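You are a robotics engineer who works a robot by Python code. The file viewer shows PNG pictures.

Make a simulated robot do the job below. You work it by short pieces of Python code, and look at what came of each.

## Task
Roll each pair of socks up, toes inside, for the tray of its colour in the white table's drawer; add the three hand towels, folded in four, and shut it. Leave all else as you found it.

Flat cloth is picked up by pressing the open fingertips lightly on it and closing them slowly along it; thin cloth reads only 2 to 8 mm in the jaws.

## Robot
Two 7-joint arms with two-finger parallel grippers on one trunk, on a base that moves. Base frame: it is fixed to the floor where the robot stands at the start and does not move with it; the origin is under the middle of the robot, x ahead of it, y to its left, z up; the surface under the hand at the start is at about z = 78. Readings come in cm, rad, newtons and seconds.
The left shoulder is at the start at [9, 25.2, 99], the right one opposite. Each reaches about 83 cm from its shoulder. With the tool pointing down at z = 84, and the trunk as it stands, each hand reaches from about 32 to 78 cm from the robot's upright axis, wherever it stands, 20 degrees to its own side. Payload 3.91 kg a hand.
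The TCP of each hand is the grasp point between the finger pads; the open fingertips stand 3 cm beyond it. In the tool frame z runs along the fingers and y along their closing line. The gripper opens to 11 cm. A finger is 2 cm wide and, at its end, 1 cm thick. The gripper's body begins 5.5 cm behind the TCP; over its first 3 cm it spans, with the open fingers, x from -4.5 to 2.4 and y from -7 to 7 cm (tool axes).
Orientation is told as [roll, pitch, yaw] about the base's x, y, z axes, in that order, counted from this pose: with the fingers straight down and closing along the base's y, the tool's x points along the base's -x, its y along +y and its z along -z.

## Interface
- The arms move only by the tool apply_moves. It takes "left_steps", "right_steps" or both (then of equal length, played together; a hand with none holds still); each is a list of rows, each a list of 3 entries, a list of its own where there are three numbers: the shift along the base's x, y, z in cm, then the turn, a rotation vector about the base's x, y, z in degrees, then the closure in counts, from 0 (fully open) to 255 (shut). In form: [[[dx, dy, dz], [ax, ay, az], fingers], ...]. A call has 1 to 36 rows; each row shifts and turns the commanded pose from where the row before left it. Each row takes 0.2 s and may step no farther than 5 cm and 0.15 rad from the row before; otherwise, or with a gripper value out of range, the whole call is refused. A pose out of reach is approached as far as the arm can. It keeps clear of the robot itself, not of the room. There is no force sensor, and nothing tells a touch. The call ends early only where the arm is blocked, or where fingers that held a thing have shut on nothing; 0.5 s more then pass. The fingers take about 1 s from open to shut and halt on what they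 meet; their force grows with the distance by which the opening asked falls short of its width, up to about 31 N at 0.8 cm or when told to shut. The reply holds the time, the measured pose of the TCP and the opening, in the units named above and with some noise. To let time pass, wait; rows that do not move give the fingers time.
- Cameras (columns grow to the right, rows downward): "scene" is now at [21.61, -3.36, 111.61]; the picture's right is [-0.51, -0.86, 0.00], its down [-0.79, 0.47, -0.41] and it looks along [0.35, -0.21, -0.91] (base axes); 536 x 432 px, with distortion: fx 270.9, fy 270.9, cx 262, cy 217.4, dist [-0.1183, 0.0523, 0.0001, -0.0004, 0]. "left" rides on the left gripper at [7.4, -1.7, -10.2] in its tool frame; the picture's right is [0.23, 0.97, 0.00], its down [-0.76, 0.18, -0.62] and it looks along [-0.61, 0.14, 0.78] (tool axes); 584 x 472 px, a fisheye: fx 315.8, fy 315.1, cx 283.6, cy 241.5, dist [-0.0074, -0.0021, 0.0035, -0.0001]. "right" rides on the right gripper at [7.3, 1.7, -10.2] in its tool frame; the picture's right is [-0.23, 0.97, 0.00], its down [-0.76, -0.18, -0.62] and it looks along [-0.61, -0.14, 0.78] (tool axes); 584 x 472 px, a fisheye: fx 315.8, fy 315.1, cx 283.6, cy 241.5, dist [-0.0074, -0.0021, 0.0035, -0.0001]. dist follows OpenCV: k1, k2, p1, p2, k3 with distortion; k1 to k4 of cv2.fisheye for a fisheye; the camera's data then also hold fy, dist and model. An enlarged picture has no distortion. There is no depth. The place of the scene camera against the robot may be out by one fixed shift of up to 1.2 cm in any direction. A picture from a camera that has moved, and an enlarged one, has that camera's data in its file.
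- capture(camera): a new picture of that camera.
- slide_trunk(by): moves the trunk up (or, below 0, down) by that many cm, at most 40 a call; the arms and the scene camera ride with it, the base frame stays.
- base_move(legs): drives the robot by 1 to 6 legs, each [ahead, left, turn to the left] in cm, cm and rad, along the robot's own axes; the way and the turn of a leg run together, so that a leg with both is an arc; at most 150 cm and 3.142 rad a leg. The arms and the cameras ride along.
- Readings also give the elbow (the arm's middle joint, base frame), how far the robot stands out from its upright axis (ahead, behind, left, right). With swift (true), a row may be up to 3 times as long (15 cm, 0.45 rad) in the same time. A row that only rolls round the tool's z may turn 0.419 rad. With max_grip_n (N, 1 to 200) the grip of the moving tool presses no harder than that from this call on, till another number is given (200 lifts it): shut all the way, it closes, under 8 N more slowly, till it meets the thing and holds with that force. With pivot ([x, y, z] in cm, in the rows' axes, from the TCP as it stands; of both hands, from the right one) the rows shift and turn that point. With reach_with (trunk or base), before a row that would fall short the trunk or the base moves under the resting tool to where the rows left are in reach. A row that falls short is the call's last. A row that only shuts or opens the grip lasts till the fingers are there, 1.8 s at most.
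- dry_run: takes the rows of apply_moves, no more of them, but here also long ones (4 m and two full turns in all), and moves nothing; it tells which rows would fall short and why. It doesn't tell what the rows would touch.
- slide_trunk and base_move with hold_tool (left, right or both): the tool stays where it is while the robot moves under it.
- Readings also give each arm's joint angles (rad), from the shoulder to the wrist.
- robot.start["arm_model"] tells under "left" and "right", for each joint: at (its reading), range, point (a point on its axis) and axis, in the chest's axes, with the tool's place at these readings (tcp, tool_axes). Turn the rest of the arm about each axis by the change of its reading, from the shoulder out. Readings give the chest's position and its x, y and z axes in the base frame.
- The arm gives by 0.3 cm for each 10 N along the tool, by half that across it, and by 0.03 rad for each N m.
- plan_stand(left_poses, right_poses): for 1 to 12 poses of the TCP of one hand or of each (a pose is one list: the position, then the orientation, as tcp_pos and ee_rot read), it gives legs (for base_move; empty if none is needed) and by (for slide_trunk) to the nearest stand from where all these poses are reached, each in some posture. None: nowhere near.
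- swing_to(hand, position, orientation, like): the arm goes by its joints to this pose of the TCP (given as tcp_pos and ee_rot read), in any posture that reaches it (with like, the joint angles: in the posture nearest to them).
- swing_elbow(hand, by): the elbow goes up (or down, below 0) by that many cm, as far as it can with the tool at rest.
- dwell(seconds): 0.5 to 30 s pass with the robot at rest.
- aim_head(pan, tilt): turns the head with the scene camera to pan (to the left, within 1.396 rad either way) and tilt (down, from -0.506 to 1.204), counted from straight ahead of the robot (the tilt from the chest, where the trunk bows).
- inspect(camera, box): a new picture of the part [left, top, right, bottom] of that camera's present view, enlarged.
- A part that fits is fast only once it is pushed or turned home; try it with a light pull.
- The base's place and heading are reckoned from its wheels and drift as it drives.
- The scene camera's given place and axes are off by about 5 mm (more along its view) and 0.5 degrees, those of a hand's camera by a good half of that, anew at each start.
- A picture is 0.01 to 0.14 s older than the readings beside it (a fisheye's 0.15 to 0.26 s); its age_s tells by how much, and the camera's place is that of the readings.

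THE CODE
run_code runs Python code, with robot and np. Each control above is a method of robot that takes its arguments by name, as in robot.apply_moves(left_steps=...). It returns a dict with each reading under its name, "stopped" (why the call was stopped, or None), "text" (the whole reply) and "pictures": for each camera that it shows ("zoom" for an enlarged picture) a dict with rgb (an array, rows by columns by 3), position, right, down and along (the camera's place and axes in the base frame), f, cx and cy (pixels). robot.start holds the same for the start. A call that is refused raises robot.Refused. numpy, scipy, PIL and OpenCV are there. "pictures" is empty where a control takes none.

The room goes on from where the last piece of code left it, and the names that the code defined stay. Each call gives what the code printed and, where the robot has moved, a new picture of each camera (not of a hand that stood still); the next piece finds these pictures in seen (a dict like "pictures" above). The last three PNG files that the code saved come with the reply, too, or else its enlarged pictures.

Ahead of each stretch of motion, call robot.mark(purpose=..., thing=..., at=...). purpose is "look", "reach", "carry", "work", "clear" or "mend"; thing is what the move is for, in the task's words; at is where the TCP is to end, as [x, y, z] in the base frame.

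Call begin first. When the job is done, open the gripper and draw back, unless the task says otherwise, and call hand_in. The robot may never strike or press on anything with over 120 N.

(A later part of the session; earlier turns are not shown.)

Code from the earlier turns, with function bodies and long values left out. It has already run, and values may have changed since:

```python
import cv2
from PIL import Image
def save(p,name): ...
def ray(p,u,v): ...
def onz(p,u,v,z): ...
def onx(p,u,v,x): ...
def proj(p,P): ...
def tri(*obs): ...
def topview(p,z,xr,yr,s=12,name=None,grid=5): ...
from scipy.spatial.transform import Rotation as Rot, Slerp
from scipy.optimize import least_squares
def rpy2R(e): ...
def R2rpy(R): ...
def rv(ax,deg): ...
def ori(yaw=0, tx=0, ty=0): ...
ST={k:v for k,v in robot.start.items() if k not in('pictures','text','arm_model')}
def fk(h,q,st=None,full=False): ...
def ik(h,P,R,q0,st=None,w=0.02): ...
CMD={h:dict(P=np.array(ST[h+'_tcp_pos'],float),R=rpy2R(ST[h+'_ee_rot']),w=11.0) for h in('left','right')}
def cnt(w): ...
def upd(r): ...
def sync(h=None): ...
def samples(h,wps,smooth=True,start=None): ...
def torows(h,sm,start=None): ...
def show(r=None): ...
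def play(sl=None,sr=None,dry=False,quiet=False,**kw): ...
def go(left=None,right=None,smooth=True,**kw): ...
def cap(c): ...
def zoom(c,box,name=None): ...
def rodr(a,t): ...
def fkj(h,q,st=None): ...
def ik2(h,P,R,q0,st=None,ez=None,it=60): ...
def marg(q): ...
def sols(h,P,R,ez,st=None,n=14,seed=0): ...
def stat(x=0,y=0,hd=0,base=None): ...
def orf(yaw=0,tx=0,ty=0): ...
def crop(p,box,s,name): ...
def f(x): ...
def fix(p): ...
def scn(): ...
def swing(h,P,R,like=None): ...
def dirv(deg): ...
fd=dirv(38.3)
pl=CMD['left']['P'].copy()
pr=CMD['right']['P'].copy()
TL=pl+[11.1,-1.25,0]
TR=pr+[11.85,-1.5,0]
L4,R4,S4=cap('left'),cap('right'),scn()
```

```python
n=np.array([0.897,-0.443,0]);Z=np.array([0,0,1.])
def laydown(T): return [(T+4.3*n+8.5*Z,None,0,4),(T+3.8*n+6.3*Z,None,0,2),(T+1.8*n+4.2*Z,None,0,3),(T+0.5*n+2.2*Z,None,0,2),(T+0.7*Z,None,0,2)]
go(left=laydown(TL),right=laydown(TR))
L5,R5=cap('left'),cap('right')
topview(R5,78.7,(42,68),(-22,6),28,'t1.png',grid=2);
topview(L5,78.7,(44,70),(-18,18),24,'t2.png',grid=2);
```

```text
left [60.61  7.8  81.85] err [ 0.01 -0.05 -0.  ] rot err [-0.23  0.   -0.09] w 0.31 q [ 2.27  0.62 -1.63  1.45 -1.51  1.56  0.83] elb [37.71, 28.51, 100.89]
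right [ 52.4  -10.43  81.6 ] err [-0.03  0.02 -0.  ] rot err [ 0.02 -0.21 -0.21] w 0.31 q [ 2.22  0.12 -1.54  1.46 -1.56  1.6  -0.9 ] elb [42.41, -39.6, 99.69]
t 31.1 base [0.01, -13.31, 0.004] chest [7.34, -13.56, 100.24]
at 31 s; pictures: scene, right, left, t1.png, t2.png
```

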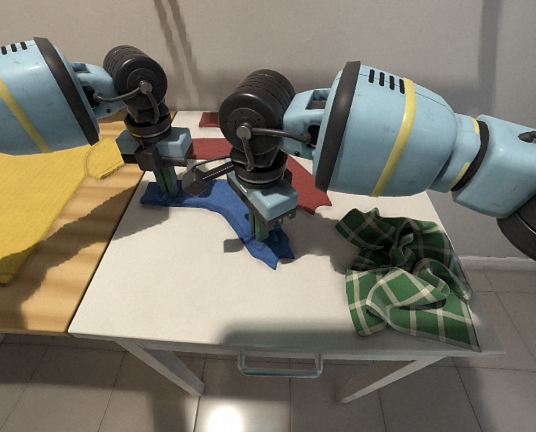

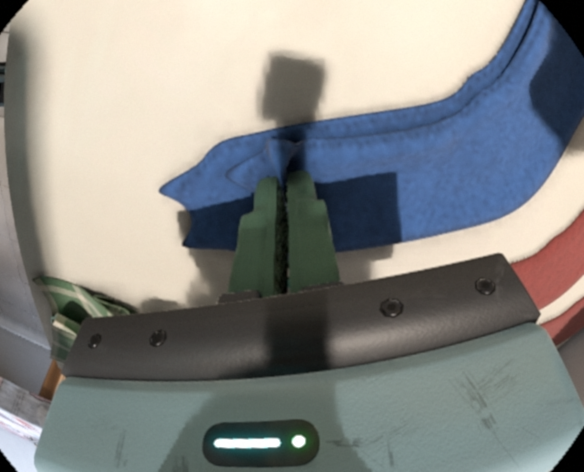

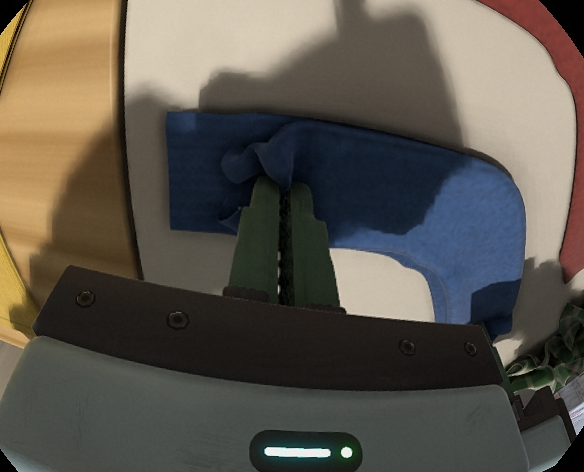

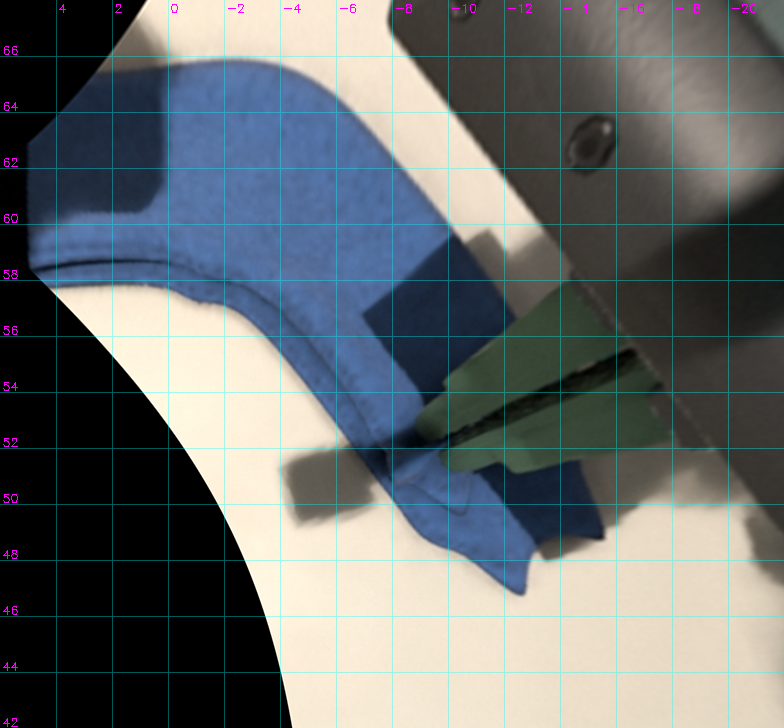

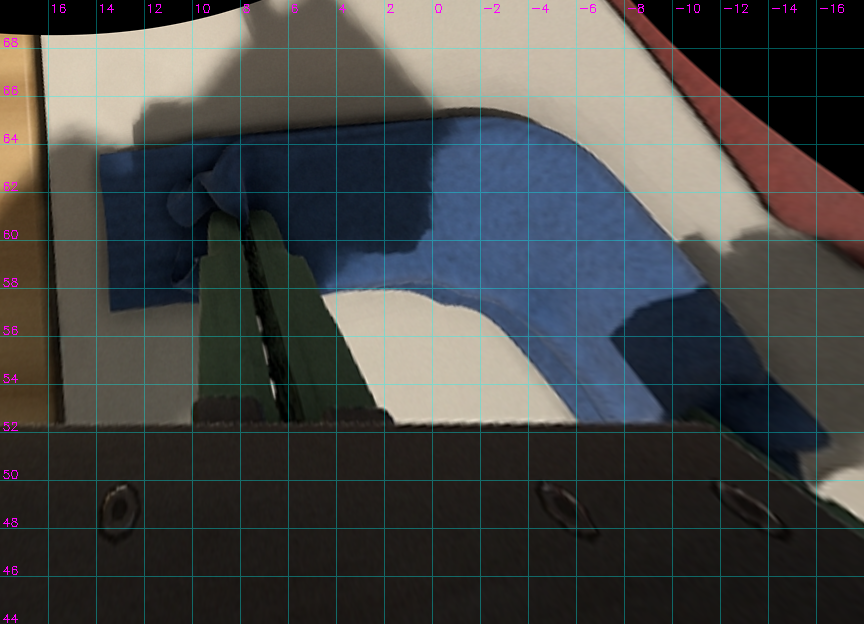

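```python
robot.mark(purpose="clear", thing="blue sock", at=[60.6,9.6,86])
ac=np.array([-0.62,0.785,0])
pl=TL+[-0.1,0,0.35];pr=TR+0.6*ac+[0,0,0.35]
go(left=[(pl,None,0,2),(pl+[0,1.9,0],None,4.2,6),(None,None,None,1),(pl+[0,1.9,6],None,4.2,4)],right=[(pr,None,0,2),(pr-1.9*fd,None,4.2,6),(None,None,None,1),(pr-1.9*fd+6*Z,None,4.2,4)],smooth=False)
L5,R5=cap('left'),cap('right')
topview(R5,78.7,(42,68),(-22,6),28,'t1.png',grid=2);
topview(L5,78.7,(44,70),(-18,18),24,'t2.png',grid=2);
```

```text
left [60.48  9.74 87.52] err [-0.02 -0.01  0.02] rot err [-0.   -0.06 -0.21] w 4.21 q [ 2.35  0.65 -1.58  1.44 -1.46  1.67  0.79] elb [36.88, 29.43, 103.29]
right [ 50.57 -11.12  87.25] err [-0.    0.03  0.  ] rot err [ 0.18  0.14 -0.1 ] w 4.21 q [ 2.31  0.15 -1.49  1.53 -1.46  1.67 -0.85] elb [42.11, -40.72, 102.88]
t 34.3 base [0.01, -13.31, 0.004] chest [7.33, -13.55, 100.23]
at 34 s; pictures: scene, right, left, t1.png, t2.png
```

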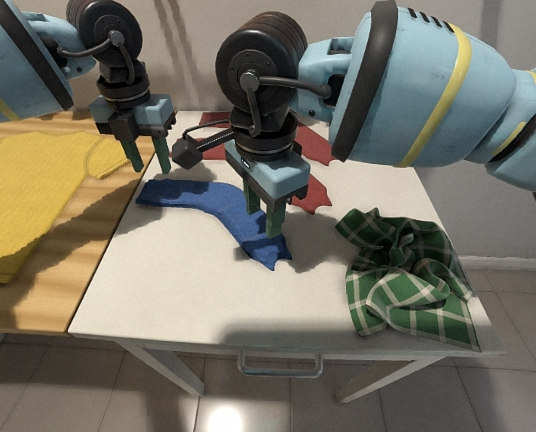

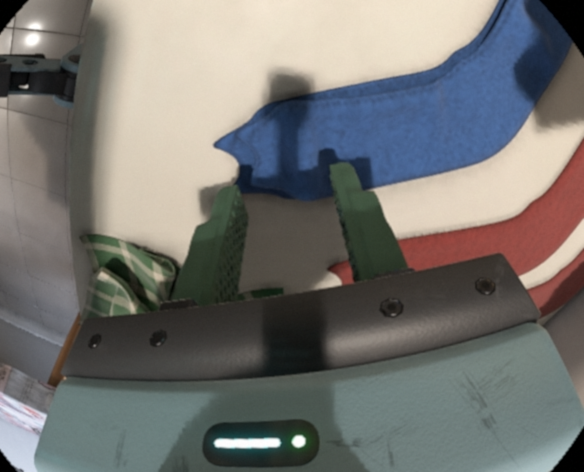

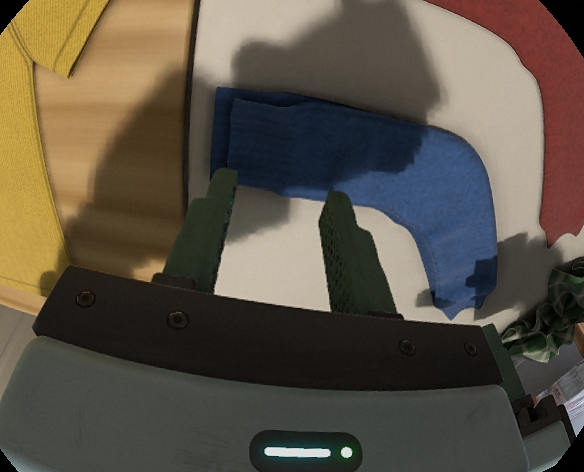

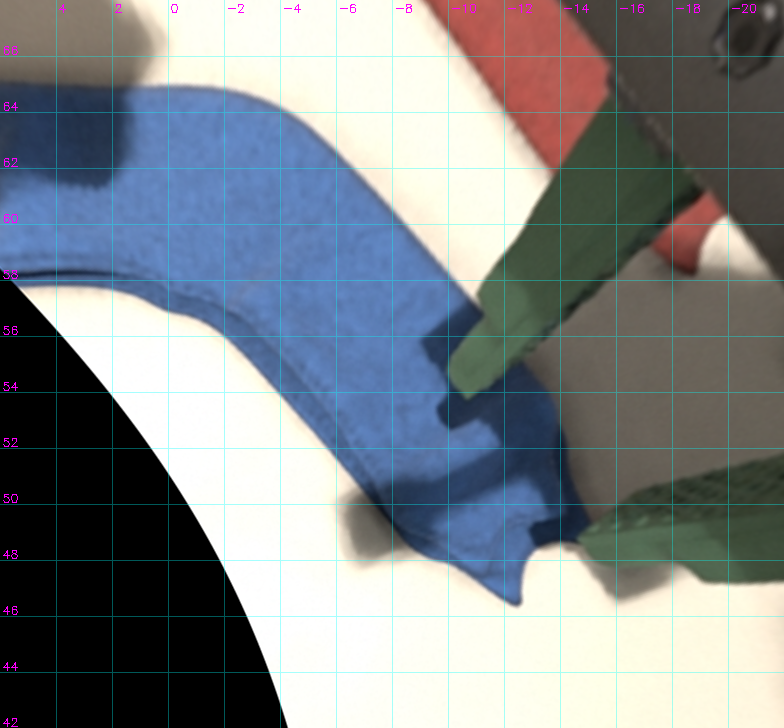

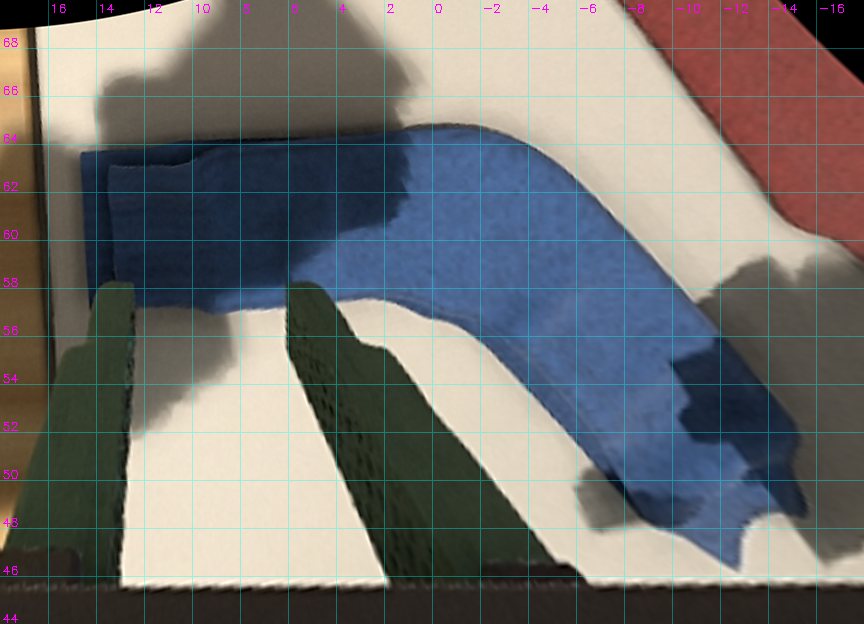

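```python
fd=dirv(40.5);N0=np.array([48.5,-13.1,0])
robot.mark(purpose="reach", thing="blue socks' toes", at=[50.2,-11.6,80.9])
pr=N0+2.25*fd+80.9*Z
go(right=[(pr+1.2*Z,ori(-49.5),3.5,4),(pr,None,3.5,2),(None,None,3.5,1),(pr+1.5*fd,None,0,7),(None,None,0,2)],smooth=False)
robot.mark(purpose="work", thing="blue socks", at=[53,-9,85])
go(right=[(pr+2.5*fd+3*Z,None,0,3),(pr+5.5*fd+3.5*Z,None,0,3)])
zoom('right',[160,60,460,290],'z1.png');zoom('left',[400,170,560,340],'z2.png');zoom('scene',[200,170,310,280],'z3.png');
```

```text
left [60.46  9.74 87.52] err [-0.04 -0.01  0.02] rot err [-0.   -0.06 -0.21] w 4.21 q [ 2.35  0.65 -1.58  1.44 -1.46  1.67  0.79] elb [36.88, 29.43, 103.29]
right [ 51.29 -10.69  81.09] err [-0.06 -0.03  0.19] rot err [ 0.16 -0.01 -0.  ] w 0.67 q [ 2.21  0.14 -1.55  1.51 -1.56  1.59 -0.9 ] elb [42.4, -40.32, 99.5]
t 37.6 base [0.01, -13.3, 0.004] chest [7.3, -13.56, 100.24]
left [60.5   9.77 87.49] err [ 0.    0.02 -0.01] rot err [-0.   -0.06 -0.21] w 4.21 q [ 2.35  0.65 -1.58  1.44 -1.46  1.67  0.79] elb [36.88, 29.43, 103.29]
right [54.37 -8.08 84.42] err [-0.02 -0.01  0.02] rot err [ 0.01  0.16 -0.  ] w 0.67 q [ 2.26  0.02 -1.52  1.28 -1.52  1.64 -1.01] elb [42.29, -36.39, 101.22]
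t 39.2 base [0.01, -13.3, 0.004] chest [7.34, -13.53, 100.23]
at 39 s; pictures: scene, right, z1.png, z2.png, z3.png
```

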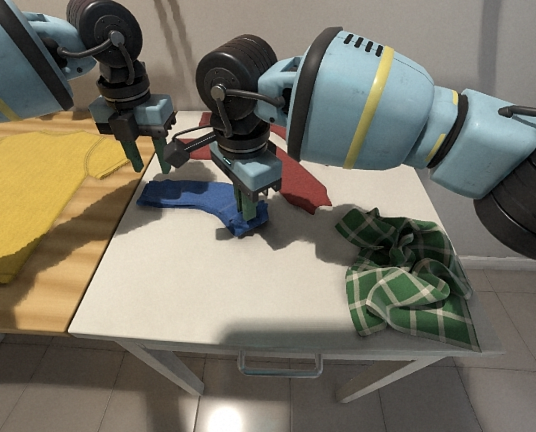

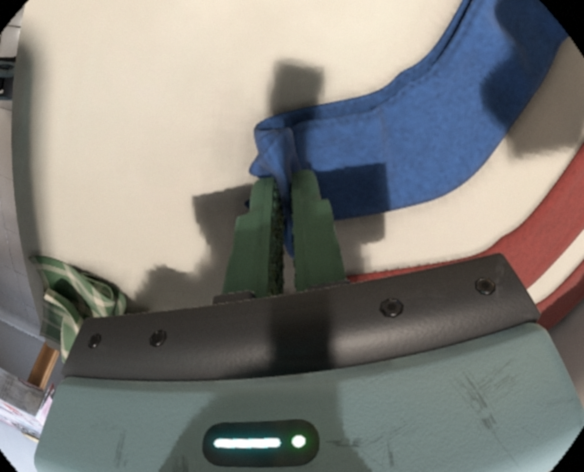

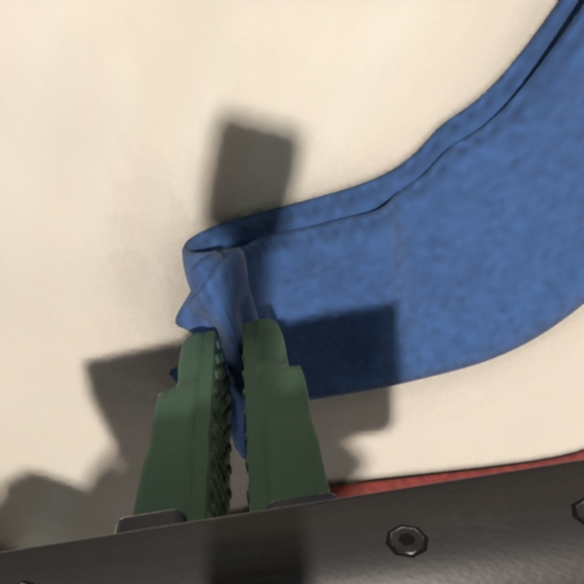

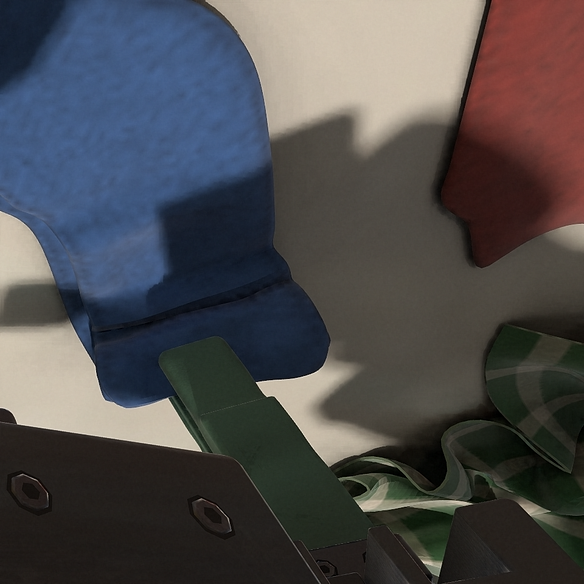

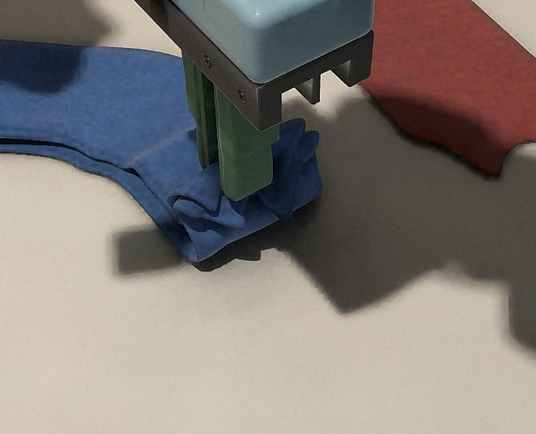

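```python
za=zoom('right',[235,100,345,200],'z1.png');zb=fix(zoom('scene',[218,195,278,250],'z3.png'));zc=zoom('left',[420,240,520,325],'z2.png')
topview(cap('right'),78.7,(44,68),(-20,8),28,'t1.png',grid=2);
save(za,'z1.png');save(zb,'z3.png');
```

```text
at 39 s; pictures: t1.png, z1.png, z3.png
```

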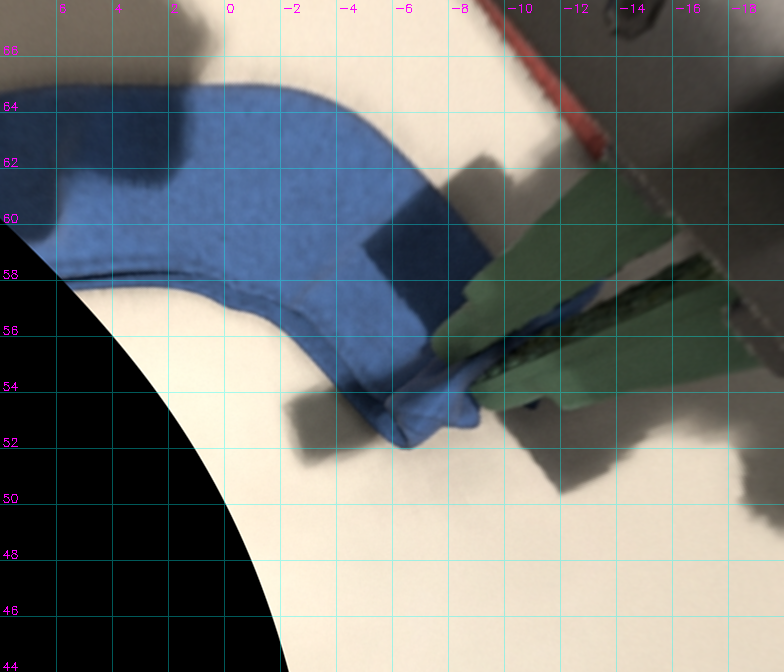

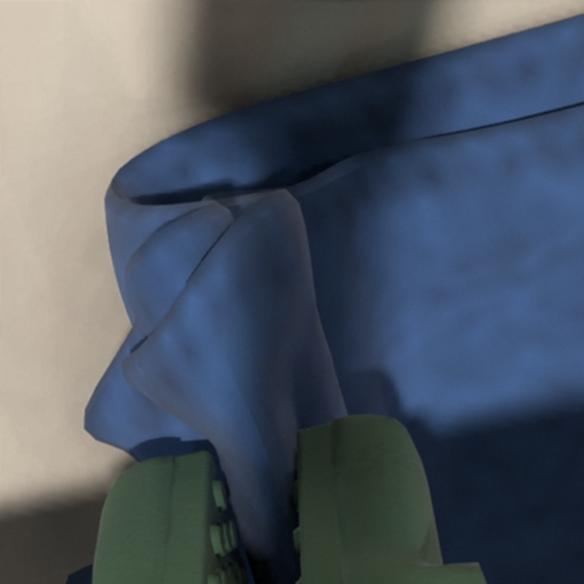

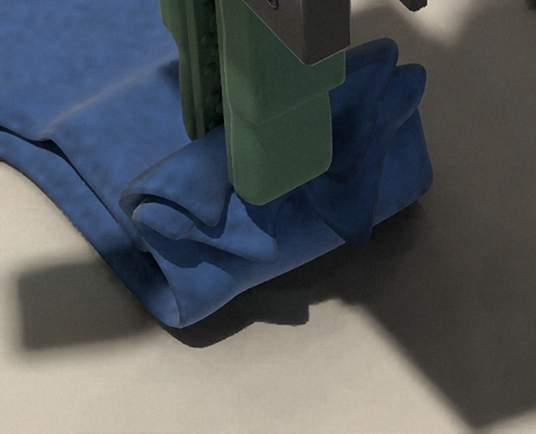

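```python
def hor(az,pitch,phi):
    """tool along azimuth az, tip down by pitch; phi=0: camera up; +phi anticlockwise seen from the wrist"""
    d=np.array([np.cos(np.radians(az))*np.cos(np.radians(pitch)),np.sin(np.radians(az))*np.cos(np.radians(pitch)),-np.sin(np.radians(pitch))])
    x=Z-d*(Z@d);x/=np.linalg.norm(x)
    return rv(-d,phi)@np.stack([x,np.cross(d,x),d],1)
def straight(h,P,pitch,az0,st=None):
    def f(x):
        p,r,ps,J=fkj(h,np.r_[x,-1.5,0,0],st);return np.r_[p-P,30*(r[2,2]+np.sin(np.radians(pitch)))]
    s=least_squares(f,[2.3,0.6,-1.5,1.5]);q=np.r_[s.x,-1.5,0,0];p,r,ps,J=fkj(h,q,st)
    az=np.degrees(np.arctan2(r[1,2],r[0,2]))
    ph=Rot.from_matrix(r@hor(az,pitch,0).T).as_rotvec()@(-r[:,2])
    return q,az,ph,ps[3],np.abs(s.fun).max()
for P,pt in [([56,-4,83],15),([56,-4,83],20),([58,-4,96],10),([58,-4,96],20),([60,-6,96],25),([62,-8,95],30),([55,-12,95],25)]:
    print(P,pt,straight('left',np.array(P,float),pt,-55))
for j6 in(-.1,0,.1):
    p,r,ps,J=fkj('left',[2.3,.6,-1.5,1.5,0,j6,0]);print(j6,J[3:,4]@J[3:,6]/400)
```

```text
[56, -4, 83] 15 (array([ 2.12,  0.94, -1.81,  1.99, -1.5 ,  0.  ,  0.  ]), np.float64(-61.786032436685296), np.float64(0.24920714862189758), array([30.75, 36.8 , 96.38]), np.float64(4.440892098500626e-15))
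[56, -4, 83] 20 (array([ 2.31,  0.89, -2.01,  1.99, -1.5 ,  0.  ,  0.  ]), np.float64(-62.47508443247474), np.float64(0.1536480532244806), array([ 31.79,  35.97, 100.24]), np.float64(1.4210854715202004e-14))
[58, -4, 96] 10 (array([ 2.49,  0.93, -1.92,  2.  , -1.5 ,  0.  ,  0.  ]), np.float64(-59.35827580356167), np.float64(-0.03669479960938944), array([ 30.45,  36.65, 104.31]), np.float64(2.842170943040401e-14))
[58, -4, 96] 20 (array([ 2.83,  0.8 , -2.26,  2.  , -1.5 ,  0.  ,  0.  ]), np.float64(-57.12803269774436), np.float64(-0.24689265545795547), array([ 30.07,  33.96, 112.12]), np.float64(2.842170943040401e-14))
[60, -6, 96] 25 (array([ 2.92,  0.63, -2.35,  1.92, -1.5 ,  0.  ,  0.  ]), np.float64(-54.76084266300707), np.float64(-0.3938174070232967), array([ 31.48,  29.72, 115.79]), np.float64(3.913669388566632e-11))
[62, -8, 95] 30 (array([ 2.96,  0.46, -2.43,  1.83, -1.5 ,  0.  ,  0.  ]), np.float64(-51.52679851996513), np.float64(-0.5442338237136468), array([ 32.75,  24.86, 118.36]), np.float64(2.842170943040401e-14))
[55, -12, 95] 25 (array([ 2.85,  0.58, -2.24,  1.99, -1.5 ,  0.  ,  0.  ]), np.float64(-64.99914883091526), np.float64(-0.3346966312488692), array([ 33.24,  28.13, 114.94]), np.float64(1.4210854715202004e-14))
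-0.1 0.9950349023294669
0 1.0000240888333023
0.1 0.9950213652003365
at 39 s; pictures: none, as the robot has not moved
```

```python
robot.mark(purpose="mend", thing="blue socks' toes", at=[53.4,-8.9,81])
def S_(s,z): return N0+s*fd+z*Z
go(right=[(S_(4.8,83.4),None,0,2),(S_(3.5,81.6),None,0,2),(S_(3.4,81.05),None,0,1),(S_(1.8,81.05),None,3.5,5),(None,None,None,1),(S_(3.5,84),None,3.5,2)],smooth=False)
R6=cap('right');topview(R6,78.7,(44,68),(-20,8),28,'t1.png',grid=2);
```

```text
left [60.5   9.75 87.49] err [ 0.   -0.   -0.01] rot err [-0.   -0.06 -0.21] w 4.21 q [ 2.35  0.65 -1.58  1.44 -1.46  1.67  0.79] elb [36.88, 29.43, 103.29]
right [ 51.2  -10.82  83.98] err [ 0.04  0.01 -0.02] rot err [ 0.09  0.07 -0.12] w 3.47 q [ 2.25  0.14 -1.51  1.51 -1.52  1.63 -0.9 ] elb [42.29, -40.31, 100.77]
t 42.3 base [0.01, -13.31, 0.004] chest [7.34, -13.55, 100.23]
at 42 s; pictures: scene, right, t1.png
```

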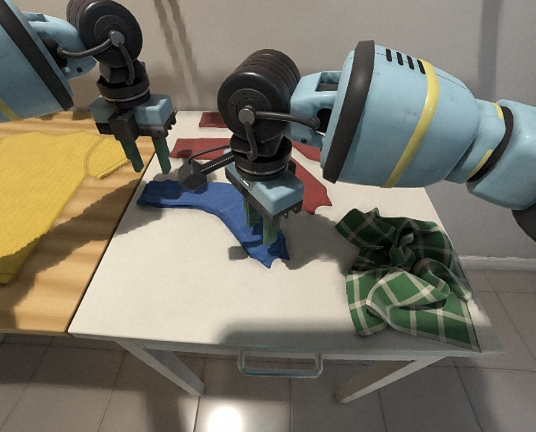

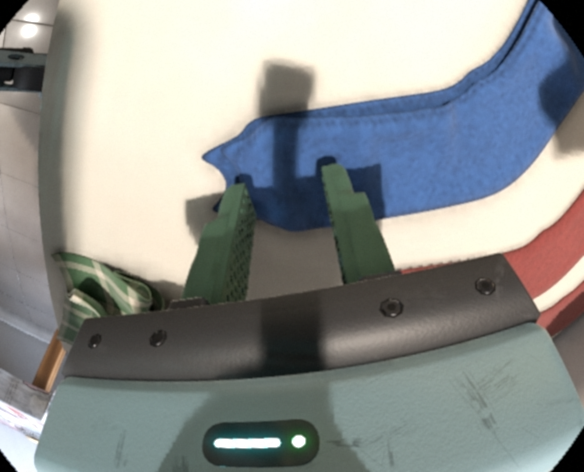

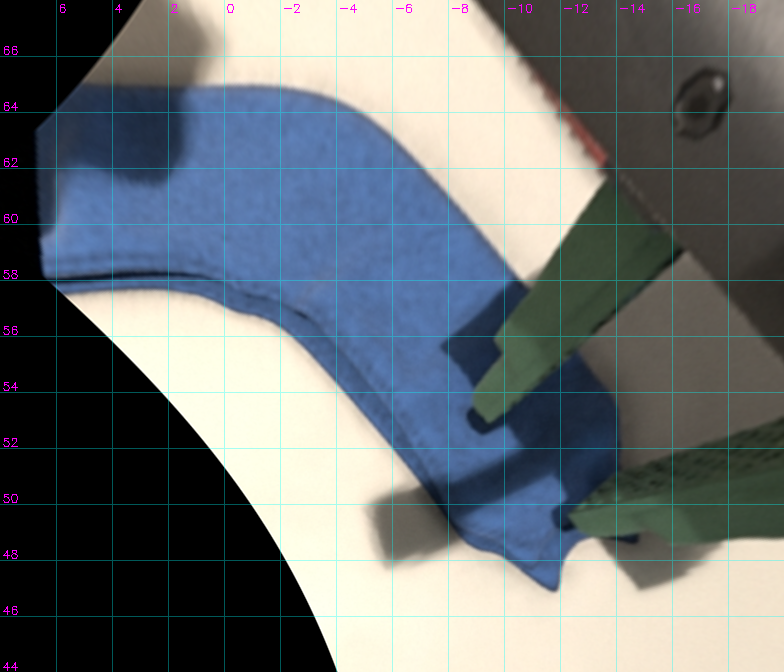

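```python
robot.mark(purpose="reach", thing="blue socks", at=[54.3,-8.9,81])
out=dirv(-49.5)
def S_(s,z,o=0.6): return N0+s*fd+z*Z+o*out
go(right=[(S_(5.3,84),ori(-139.5),3.5,4),(S_(7.15,84),orf(-49.5),3.5,4),(S_(7.15,81.8),None,3.5,2),(S_(7.15,81.0),None,3.5,2),(S_(8.6,81.0),None,0,7),(None,None,0,2)],smooth=False)
robot.mark(purpose="work", thing="blue socks", at=[57,-6.5,90])
go(right=[(S_(9.2,85),None,0,3),(S_(11,90),None,0,4)])
zoom('right',[160,60,460,290],'z1.png');zoom('left',[400,170,560,340],'z2.png');zoom('scene',[190,150,300,260],'z3.png');
```

```text
Traceback (most recent call last):
  File "code29", line 4, in <module>
    go(right=[(S_(5.3,84),ori(-139.5),3.5,4),(S_(7.15,84),orf(-49.5),3.5,4),(S_(7.15,81.8),None,3.5,2),(S_(7.15,81.0),None,3.5,2),(S_(8.6,81.0),None,0,7),(None,None,0,2)],smooth=False)
    ~~^^^^^^^^^^^^^^^^^^^^^^^^^^^^^^^^^^^^^^^^^^^^^^^^^^^^^^^^^^^^^^^^^^^^^^^^^^^^^^^^^^^^^^^^^^^^^^^^^^^^^^^^^^^^^^^^^^^^^^^^^^^^^^^^^^^^^^^^^^^^^^^^^^^^^^^^^^^^^^^^^^^^^^^^^^^^^^^^^^
  File "code8", line 56, in go
    return play(samples('left',left,smooth) if left else None,samples('right',right,smooth) if right else None,**kw)
  File "code8", line 47, in play
    r=robot.apply_moves(**a,**kw);upd(r)
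Refused: row 1 steps farther than a row can; nothing moved
at 42 s; pictures: scene
```

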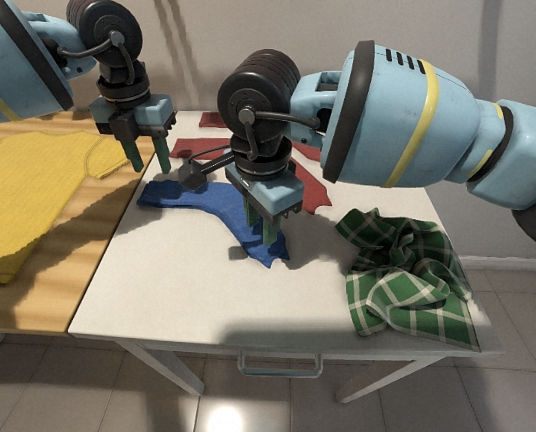

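```python
go(right=[(None,ori(-49.5-138),3.5,6),(S_(7.15,82.2),orf(-49.5),3.5,5),(S_(7.15,81.0),None,3.5,3),(S_(8.6,81.0),None,0,7),(None,None,0,2)],smooth=False)
robot.mark(purpose="work", thing="blue socks", at=[57,-6.5,90])
go(right=[(S_(9.2,85),None,0,3),(S_(11,90),None,0,4)])
zoom('right',[160,60,460,290],'z1.png');zoom('left',[400,170,560,340],'z2.png');zoom('scene',[190,150,300,260],'z3.png');
```

```text
left [60.47  9.74 87.52] err [-0.03 -0.01  0.02] rot err [-0.   -0.06 -0.21] w 4.21 q [ 2.36  0.65 -1.58  1.44 -1.46  1.67  0.79] elb [36.91, 29.4, 103.21]
right [55.4  -8.04 81.12] err [-0.03 -0.07  0.12] rot err [-0.25 -0.06 -0.21] w 0.68 q [ 2.27  0.01 -1.62  1.23 -1.5   1.54  2.09] elb [42.29, -35.91, 100.78]
t 47.0 base [0.01, -13.31, 0.004] chest [7.31, -13.56, 100.13]
left [60.5   9.75 87.49] err [ 0.   -0.   -0.01] rot err [-0.   -0.06 -0.21] w 4.21 q [ 2.36  0.65 -1.58  1.44 -1.46  1.67  0.79] elb [36.91, 29.4, 103.21]
right [57.29 -6.47 90.02] err [ 0.04 -0.06  0.02] rot err [-0.07  0.09 -0.09] w 0.68 q [ 2.39 -0.09 -1.54  1.01 -1.42  1.68  1.98] elb [41.3, -32.61, 105.2]
t 49.0 base [0.01, -13.3, 0.004] chest [7.34, -13.54, 100.12]
at 49 s; pictures: scene, right, z1.png, z2.png, z3.png
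```

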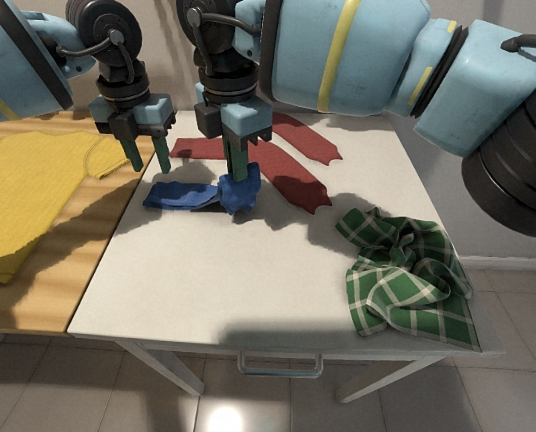

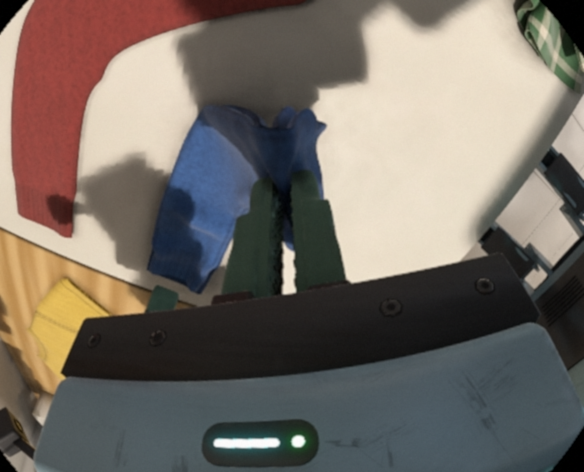

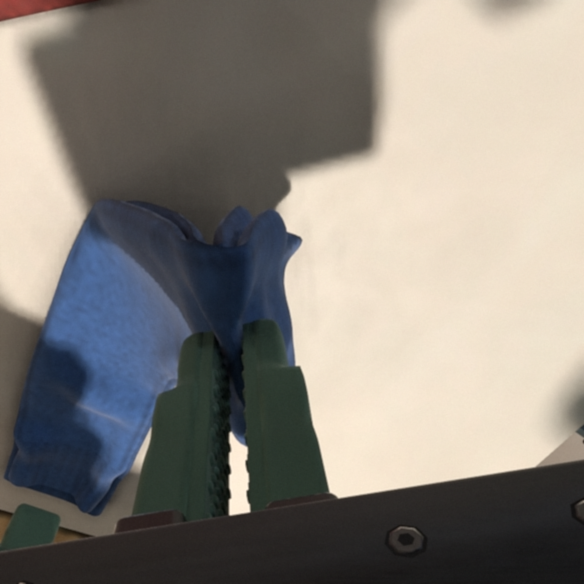

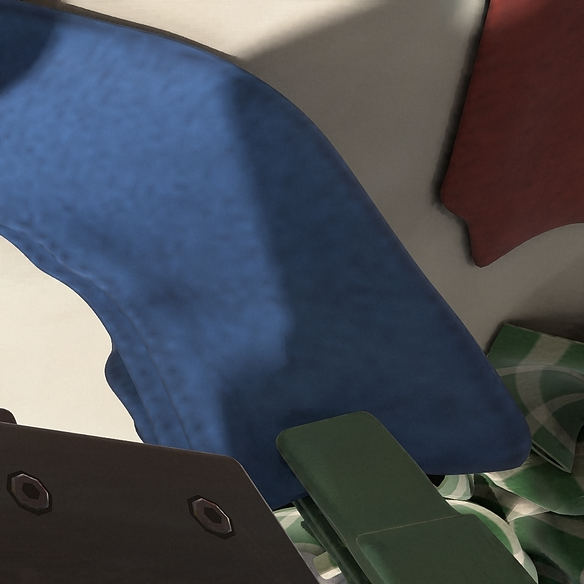

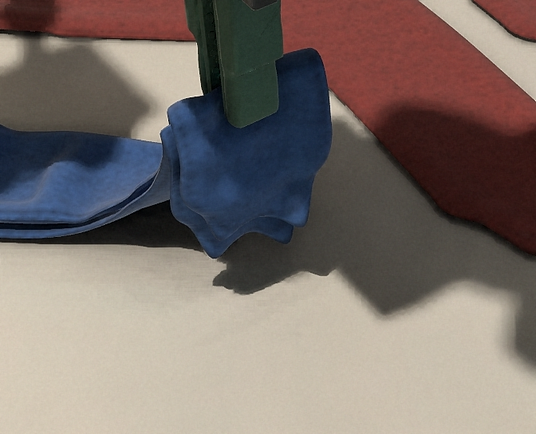

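```python
Ppre=np.array([51.0,1.0,87.0])
q,az,ph,el,_=straight('left',Ppre,15,-60);print(q,az,ph,el)
def roll_rows(az,pitch,p0,p1,step=23.5):
    n=int(np.ceil(abs(p1-p0)/step));return [(None,hor(az,pitch,p),None,1) for p in np.linspace(p0,p1,n+1)[1:]]
w1=[([55,7,90],hor(az,52,90),3.5,6),(Ppre,hor(az,15,120),3.5,6)]
go(left=w1+roll_rows(az,15,120,395),dry=True,smooth=False)
go(left=w1+roll_rows(az,15,120,-250),dry=True,smooth=False)
```

```text
[ 2.36  1.16 -2.    2.21 -1.5   0.    0.  ] -60.2279499758371 0.18903825965654877 [ 24.61  41.12 100.21]
left rows 24 max step 1.3 max deg 22.92
every row is in reach
left rows 28 max step 1.3 max deg 23.13
left hand would fall short: row 28 (row 28: joint 5, 7 at its end (1 is at the shoulder); short by 0.2 cm and 0.175 rad; another posture of the arm reaches the last pose; with reach_with the robot looks for a place from which the rows are in reach)
at 49 s; pictures: scene
```

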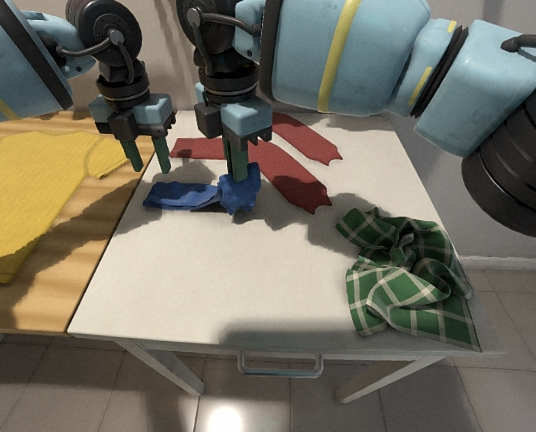

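```python
robot.mark(purpose="reach", thing="blue socks' toes", at=[55.3,-6.5,84.5])
Ph=np.array([50.2,2.6,92.0]);az=-59.5
w1=[([55,7.5,91],hor(az,52,90),3.0,6),(Ph,hor(az,15,120),3.0,6)]
w=w1+roll_rows(az,15,120,350)+[([51.3,0.6,86.6],hor(az,15,375),3.0,4)]
r=go(left=w,dry=True,smooth=False)
if 'every row' in r['text']:
    go(left=w,smooth=False)
    za=zoom('left',[170,60,420,270],'z1.png');zb=zoom('right',[200,80,380,230],'z2.png');zc=fix(zoom('scene',[170,140,290,240],'z3.png'))
```

```text
left rows 26 max step 1.47 max deg 23.0
left hand would fall short: row 22 (row 22: joint 1, 3, 7 at its end (1 is at the shoulder); short by 0.1 cm and 0.192 rad; another posture of the arm reaches the last pose; with reach_with the robot looks for a place from which the rows are in reach)
at 49 s; pictures: scene
```

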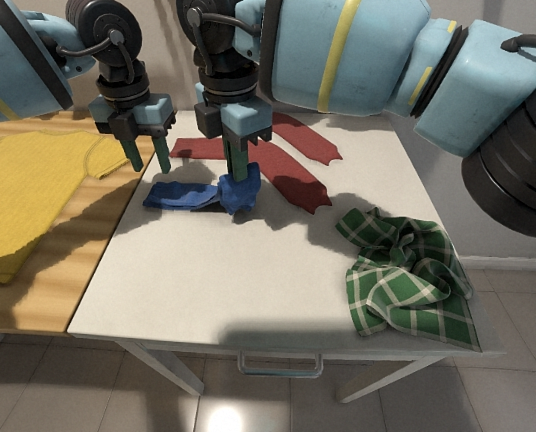

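```python
q,az,ph,el,_=straight('left',Ph,15,-60);print(q,az,ph,el)
for da in(-4,-2,-1,0,1,2,4):
    a=az+da
    w=[([55,7.5,91],hor(a,52,90),3.0,6),(Ph,hor(a,15,120),3.0,6)]+roll_rows(a,15,120,385)
    print(da,robot.dry_run(left_steps=torows('left',samples('left',w,False)))['text'][:170])
```

```text
[ 2.75  1.19 -2.26  2.28 -1.5   0.    0.  ] -58.000846337234584 0.038921860864828794 [ 22.19  41.76 104.77]
-4 left hand would fall short: row 22, 23, 24 (row 22: joint 1, 3, 7 at its end (1 is at the shoulder); short by 0.1 cm and 0.367 rad; another posture of the arm reaches the
-2 left hand would fall short: row 22, 23, 24 (row 22: joint 1, 3, 7 at its end (1 is at the shoulder); short by 0.1 cm and 0.122 rad; another posture of the arm reaches the
-1 every row is in reach
0 every row is in reach
1 every row is in reach
2 every row is in reach
4 left hand would fall short: row 17, 18, 19, 20, 21, 22, 23, 24 (row 17: joint 6, 7 at its end (1 is at the shoulder); short by 0.0 cm and 0.384 rad; another posture of th
at 49 s; pictures: scene
```

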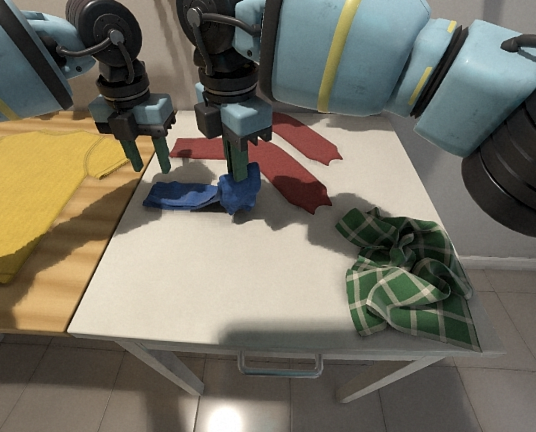

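```python
def handpts(P,R,w=3):
    L_=[[x,y,3] for x in(-1,1) for y in(-w/2-1,w/2+1)]+[[x,y,z] for x in(-4.5,2.4) for y in(-6.5,6.5) for z in(-5.5,-11)]+[[x,y,z] for x in(7,11) for y in(-3.5,3.5) for z in(-9.5,-14)]
    return np.array(L_)@R.T+P
def jpath(h,qa,qb,n=11):
    for t in np.linspace(0,1,n):
        p,r,ps,J=fkj(h,np.array(qa)+(np.array(qb)-qa)*t);hp=handpts(p,r)
        print('  %.1f'%t,p,'axis',r[:,2],'cam',r[:,0],'low',hp[:,2].min().round(1),'wrist',ps[5],'elb',ps[3])
Ppre=np.array([51.3,0.6,87.0])
q,az,ph,el,_=straight('left',Ppre,15,-60);print(q,az,ph)
qb=q.copy();qb[4]=2.6;qb[6]=np.radians(375)-ph-1.5-2.6;print(qb)
jpath('left',np.array(ST['left_joint angles']),qb)
```

```text
[ 2.36  1.14 -1.99  2.2  -1.5   0.    0.  ] -60.509301871755 0.1854759427607914
[ 2.36  1.14 -1.99  2.2   2.6   0.    2.26]
  0.0 [60.5   9.76 87.47] axis [ 0.  0. -1.] cam [ 1. -0.  0.] low 84.5 wrist [ 60.48   9.74 106.47] elb [ 36.9   29.39 103.18]
  0.1 [55.4   3.81 87.54] axis [-0.2  -0.35 -0.91] cam [ 0.97  0.08 -0.24] low 83.7 wrist [ 59.23  10.53 104.9 ] elb [ 36.01  30.77 102.92]
  0.2 [51.01 -1.03 90.58] axis [-0.36 -0.65 -0.67] cam [ 0.82  0.12 -0.56] low 86.8 wrist [ 57.85  11.32 103.29] elb [ 35.05  32.12 102.66]
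  0.3 [48.66 -4.11 95.47] axis [-0.4  -0.85 -0.33] cam [ 0.52  0.08 -0.85] low 87.8 wrist [ 56.35  12.12 101.67] elb [ 34.02  33.42 102.38]
  0.4 [ 48.96  -5.21 100.45] axis [-0.3  -0.95  0.02] cam [ 0.08 -0.05 -1.  ] low 88.9 wrist [ 54.72  12.89 100.06] elb [ 32.93  34.66 102.09]
  0.5 [ 51.52  -4.56 103.71] axis [-0.08 -0.96  0.28] cam [-0.4  -0.22 -0.89] low 88.8 wrist [52.95 13.64 98.48] elb [ 31.77  35.85 101.8 ]
  0.6 [ 55.05  -2.82 104.03] axis [ 0.21 -0.9   0.37] cam [-0.76 -0.39 -0.51] low 90.5 wrist [51.05 14.36 96.97] elb [ 30.55  36.98 101.49]
  0.7 [ 57.86  -0.81 101.22] axis [ 0.47 -0.83  0.3 ] cam [-0.88 -0.48  0.04] low 91.6 wrist [49.02 15.02 95.53] elb [ 29.27  38.05 101.18]
  0.8 [58.44  0.69 96.25] axis [ 0.61 -0.79  0.11] cam [-0.68 -0.44  0.59] low 87.2 wrist [46.87 15.61 94.2 ] elb [ 27.93  39.06 100.86]
  0.9 [56.12  1.16 90.87] axis [ 0.61 -0.79 -0.11] cam [-0.21 -0.3   0.93] low 85.0 wrist [44.61 16.13 92.99] elb [ 26.54  39.99 100.53]
  1.0 [51.3  0.6 87. ] axis [ 0.48 -0.84 -0.26] cam [ 0.35 -0.09  0.93] low 82.6 wrist [42.26 16.57 91.92] elb [ 25.1   40.86 100.2 ]
at 49 s; pictures: none, as the robot has not moved
```

```python
go(left=[([55,7.5,91],hor(-58,52,90),3.0,6),(Ph,hor(-58,15,120),3.0,6)])
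jpath('left',np.array(ST['left_joint angles']),qb,6)
```

```text
left [50.16  2.64 91.98] err [-0.04  0.04 -0.02] rot err [-0.2  -0.17  0.07] w 2.92 q [ 2.    1.27 -1.42  2.28 -1.62  0.26  2.07] elb [21.4, 42.6, 96.89]
right [57.29 -6.49 90.01] err [ 0.04 -0.08  0.01] rot err [ 0.    0.   -0.09] w 0.68 q [ 2.39 -0.09 -1.54  1.01 -1.42  1.68  1.98] elb [41.3, -32.61, 105.2]
t 52.3 base [0.01, -13.3, 0.004] chest [7.34, -13.54, 100.15]
  0.0 [50.17  2.68 91.96] axis [ 0.51 -0.82 -0.26] cam [ 0.67  0.57 -0.48] low 86.1 wrist [40.42 18.25 96.82] elb [21.41 42.57 96.86]
  0.2 [47.94  0.33 92.5 ] axis [ 0.37 -0.91 -0.17] cam [ 0.06  0.21 -0.98] low 83.0 wrist [40.9  17.67 95.79] elb [22.27 42.24 97.32]
  0.4 [48.37 -0.42 93.58] axis [ 0.37 -0.93 -0.06] cam [-0.65 -0.21 -0.73] low 83.8 wrist [41.31 17.18 94.79] elb [23.08 41.9  97.89]
  0.6 [50.3  -0.08 92.78] axis [ 0.45 -0.89 -0.05] cam [-0.89 -0.46  0.07] low 86.3 wrist [41.67 16.82 93.81] elb [23.83 41.55 98.57]
  0.8 [51.56  0.45 90.01] axis [ 0.5  -0.85 -0.15] cam [-0.44 -0.4   0.8 ] low 83.5 wrist [41.99 16.6  92.87] elb [24.5  41.2  99.36]
  1.0 [51.3   0.6  87.05] axis [ 0.48 -0.84 -0.26] cam [ 0.35 -0.09  0.93] low 82.7 wrist [42.26 16.57 91.97] elb [ 25.1   40.86 100.24]
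at 52 s; pictures: scene, left
```

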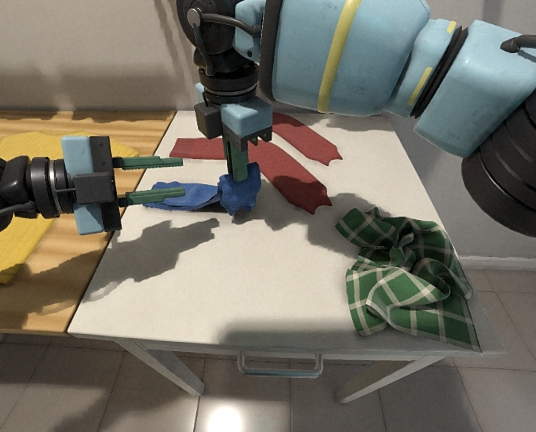

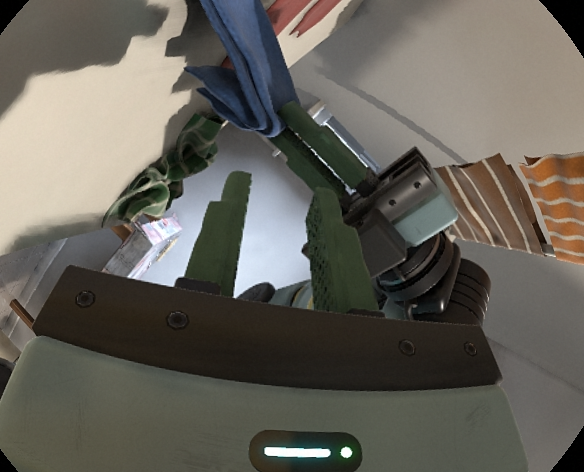

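```python
ZA=zoom('left',[160,10,320,160],'z1.png')
az=-60.5
swing('left',Ppre,hor(az,15,375),qb)
ZB=zoom('left',[170,60,400,260],'z2.png');ZC=fix(zoom('scene',[190,150,280,230],'z3.png'))
```

```text
left [51.34  0.52 87.01] err [ 0.04 -0.08  0.01] rot err [ 0.1  -0.04 -0.21] w 2.92 q [ 2.35  1.14 -1.98  2.2   2.48 -0.    2.38] elb [25.2, 40.81, 100.3]
right [57.29 -6.49 90.  ] err [ 0.04 -0.08  0.  ] rot err [-0.09 -0.07 -0.09] w 0.68 q [ 2.39 -0.09 -1.54  1.01 -1.42  1.68  1.98] elb [41.3, -32.61, 105.2]
t 58.9 base [0.01, -13.31, 0.004] chest [7.33, -13.54, 100.24]
at 59 s; pictures: scene, left, z1.png, z2.png, z3.png
```

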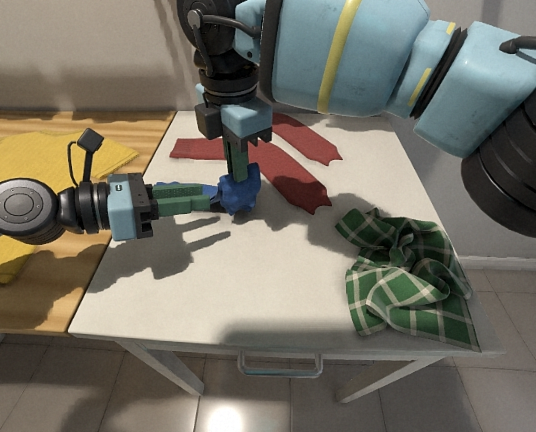

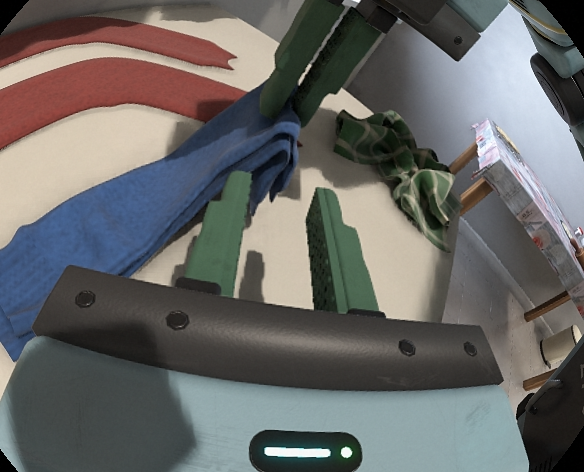

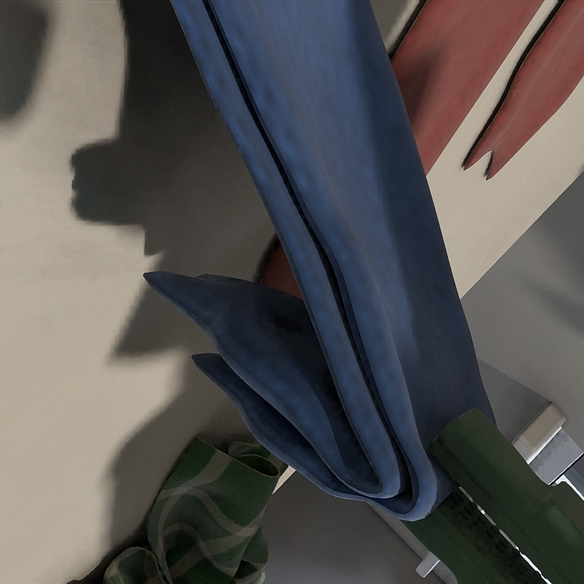

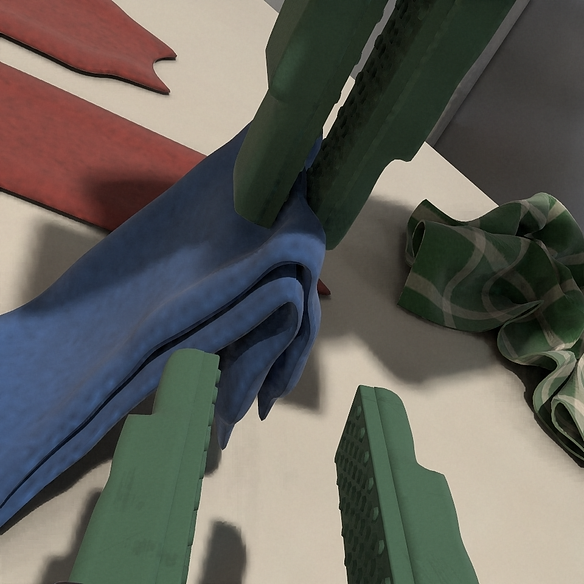

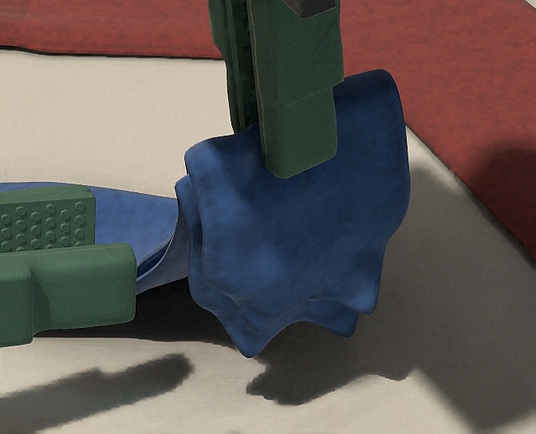

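```python
def loc(P): P=np.array(P);return np.array([(P-N0)@fd,(P-N0)@out,P[2]])
for k,o in {'lowtip':[(ZA,144,274),(ZB,222,450)],'uptip':[(ZA,193,355),(ZB,263,419)],'ridge':[(ZA,415,520),(ZB,300,243)],'ridge_low':[(ZA,380,497),(ZB,297,281)]}.items():
    X,e=tri(*o);print(k,X,loc(X),e)
print('scene',tri((ZA,144,274),(ZB,222,450),(ZC,248,358)))
# planes across the sock
def onplane(p,u,v,P0_,n):
    o,d=ray(p,u,v);return o+d*((P0_-o)@n)/(d@n)
for o_ in(-2.5,-3.5):
    print('o',o_,[loc(onplane(ZA,u,v,N0+o_*out,out)) for u,v in[(210,335),(290,400),(375,470),(345,400),(305,300),(265,205),(215,90)]])
    print('  B',[loc(onplane(ZB,u,v,N0+o_*out,out)) for u,v in[(280,315),(200,350),(140,410),(20,505)]])
print('outer tips',loc(onplane(ZC,350,337,N0+10.5*fd,fd)),loc(onplane(ZC,375,312,N0+9.8*fd,fd)),'notch',loc(onplane(ZC,300,323,N0+10.3*fd,fd)),loc(onplane(ZC,320,298,N0+9.8*fd,fd)),'inner',loc(onplane(ZC,248,358,N0+10.3*fd,fd)))
```

```text
lowtip [53.81 -3.82 81.24] [10.06 -3.61 81.24] [0.05, 0.05]
uptip [53.49 -4.4  82.78] [ 9.44 -3.37 82.78] [0.06, 0.06]
ridge [54.37 -2.81 88.67] [11.14 -4.01 88.67] [0.23, 0.23]
ridge_low [54.16 -3.08 87.79] [10.81 -3.94 87.79] [0.15, 0.15]
scene (array([54.26, -5.19, 80.42]), [0.2, 0.52, 0.38])
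o -2.5 [array([ 9.71, -2.5 , 82.55]), array([10.02, -2.5 , 84.74]), array([10.35, -2.5 , 87.15]), array([10.98, -2.5 , 85.7 ]), array([11.86, -2.5 , 83.84]), array([12.59, -2.5 , 82.21]), array([13.37, -2.5 , 80.39])]
  B [array([10.26, -2.5 , 85.72]), array([11.68, -2.5 , 83.74]), array([12.44, -2.5 , 80.72]), array([14.82, -2.5 , 74.06])]
o -3.5 [array([10.19, -3.5 , 82.93]), array([10.48, -3.5 , 85.  ]), array([10.79, -3.5 , 87.28]), array([11.39, -3.5 , 85.9 ]), array([12.22, -3.5 , 84.15]), array([12.91, -3.5 , 82.6 ]), array([13.65, -3.5 , 80.87])]
  B [array([10.7 , -3.5 , 86.49]), array([12.01, -3.5 , 84.66]), array([12.71, -3.5 , 81.87]), array([14.92, -3.5 , 75.71])]
outer tips [10.5   2.39 78.  ] [ 9.8   2.99 79.5 ] notch [10.3   0.41 80.09] [ 9.8   0.94 81.38] inner [10.3  -1.58 79.66]
at 59 s; pictures: none, as the robot has not moved
```

```python
def mark_pts(p,pts,name,col=(255,0,0)):
    a=np.ascontiguousarray(np.asarray(p['rgb']).astype(np.uint8)).copy()
    for u,v in proj(p,pts):
        if u>-1e3: cv2.circle(a,(int(round(u)),int(round(v))),3,col,-1)
    Image.fromarray(a).save(name)
def tips(h):
    P=np.array(ST[h+'_tcp_pos']);R=rpy2R(ST[h+'_ee_rot']);w=ST[h+'_gripper_width']
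    return np.array([[x,s*(w/2+t),3] for x in(-1,1) for s in(-1,1) for t in(0,1)])@R.T+P
T=np.vstack([tips('right'),tips('left')])
mark_pts(ZA,tips('right'),'z1.png');mark_pts(ZB,T,'z2.png');mark_pts(ZC,T,'z3.png')
for o_ in(-3.5,-2.5,-1.5):
    print(o_,loc(onplane(ZA,144,274,N0+o_*out,out)),loc(onplane(ZB,222,450,N0+o_*out,out)),loc(onplane(ZC,248,358,N0+o_*out,out)))
```

```text
-3.5 [10.07 -3.5  81.2 ] [ 9.95 -3.5  81.09] [ 6.14 -3.5  84.75]
-2.5 [ 9.59 -2.5  80.73] [ 9.46 -2.5  79.88] [ 8.31 -2.5  82.09]
-1.5 [ 9.1  -1.5  80.26] [ 8.97 -1.5  78.66] [10.48 -1.5  79.44]
at 59 s; pictures: z1.png, z2.png, z3.png
```

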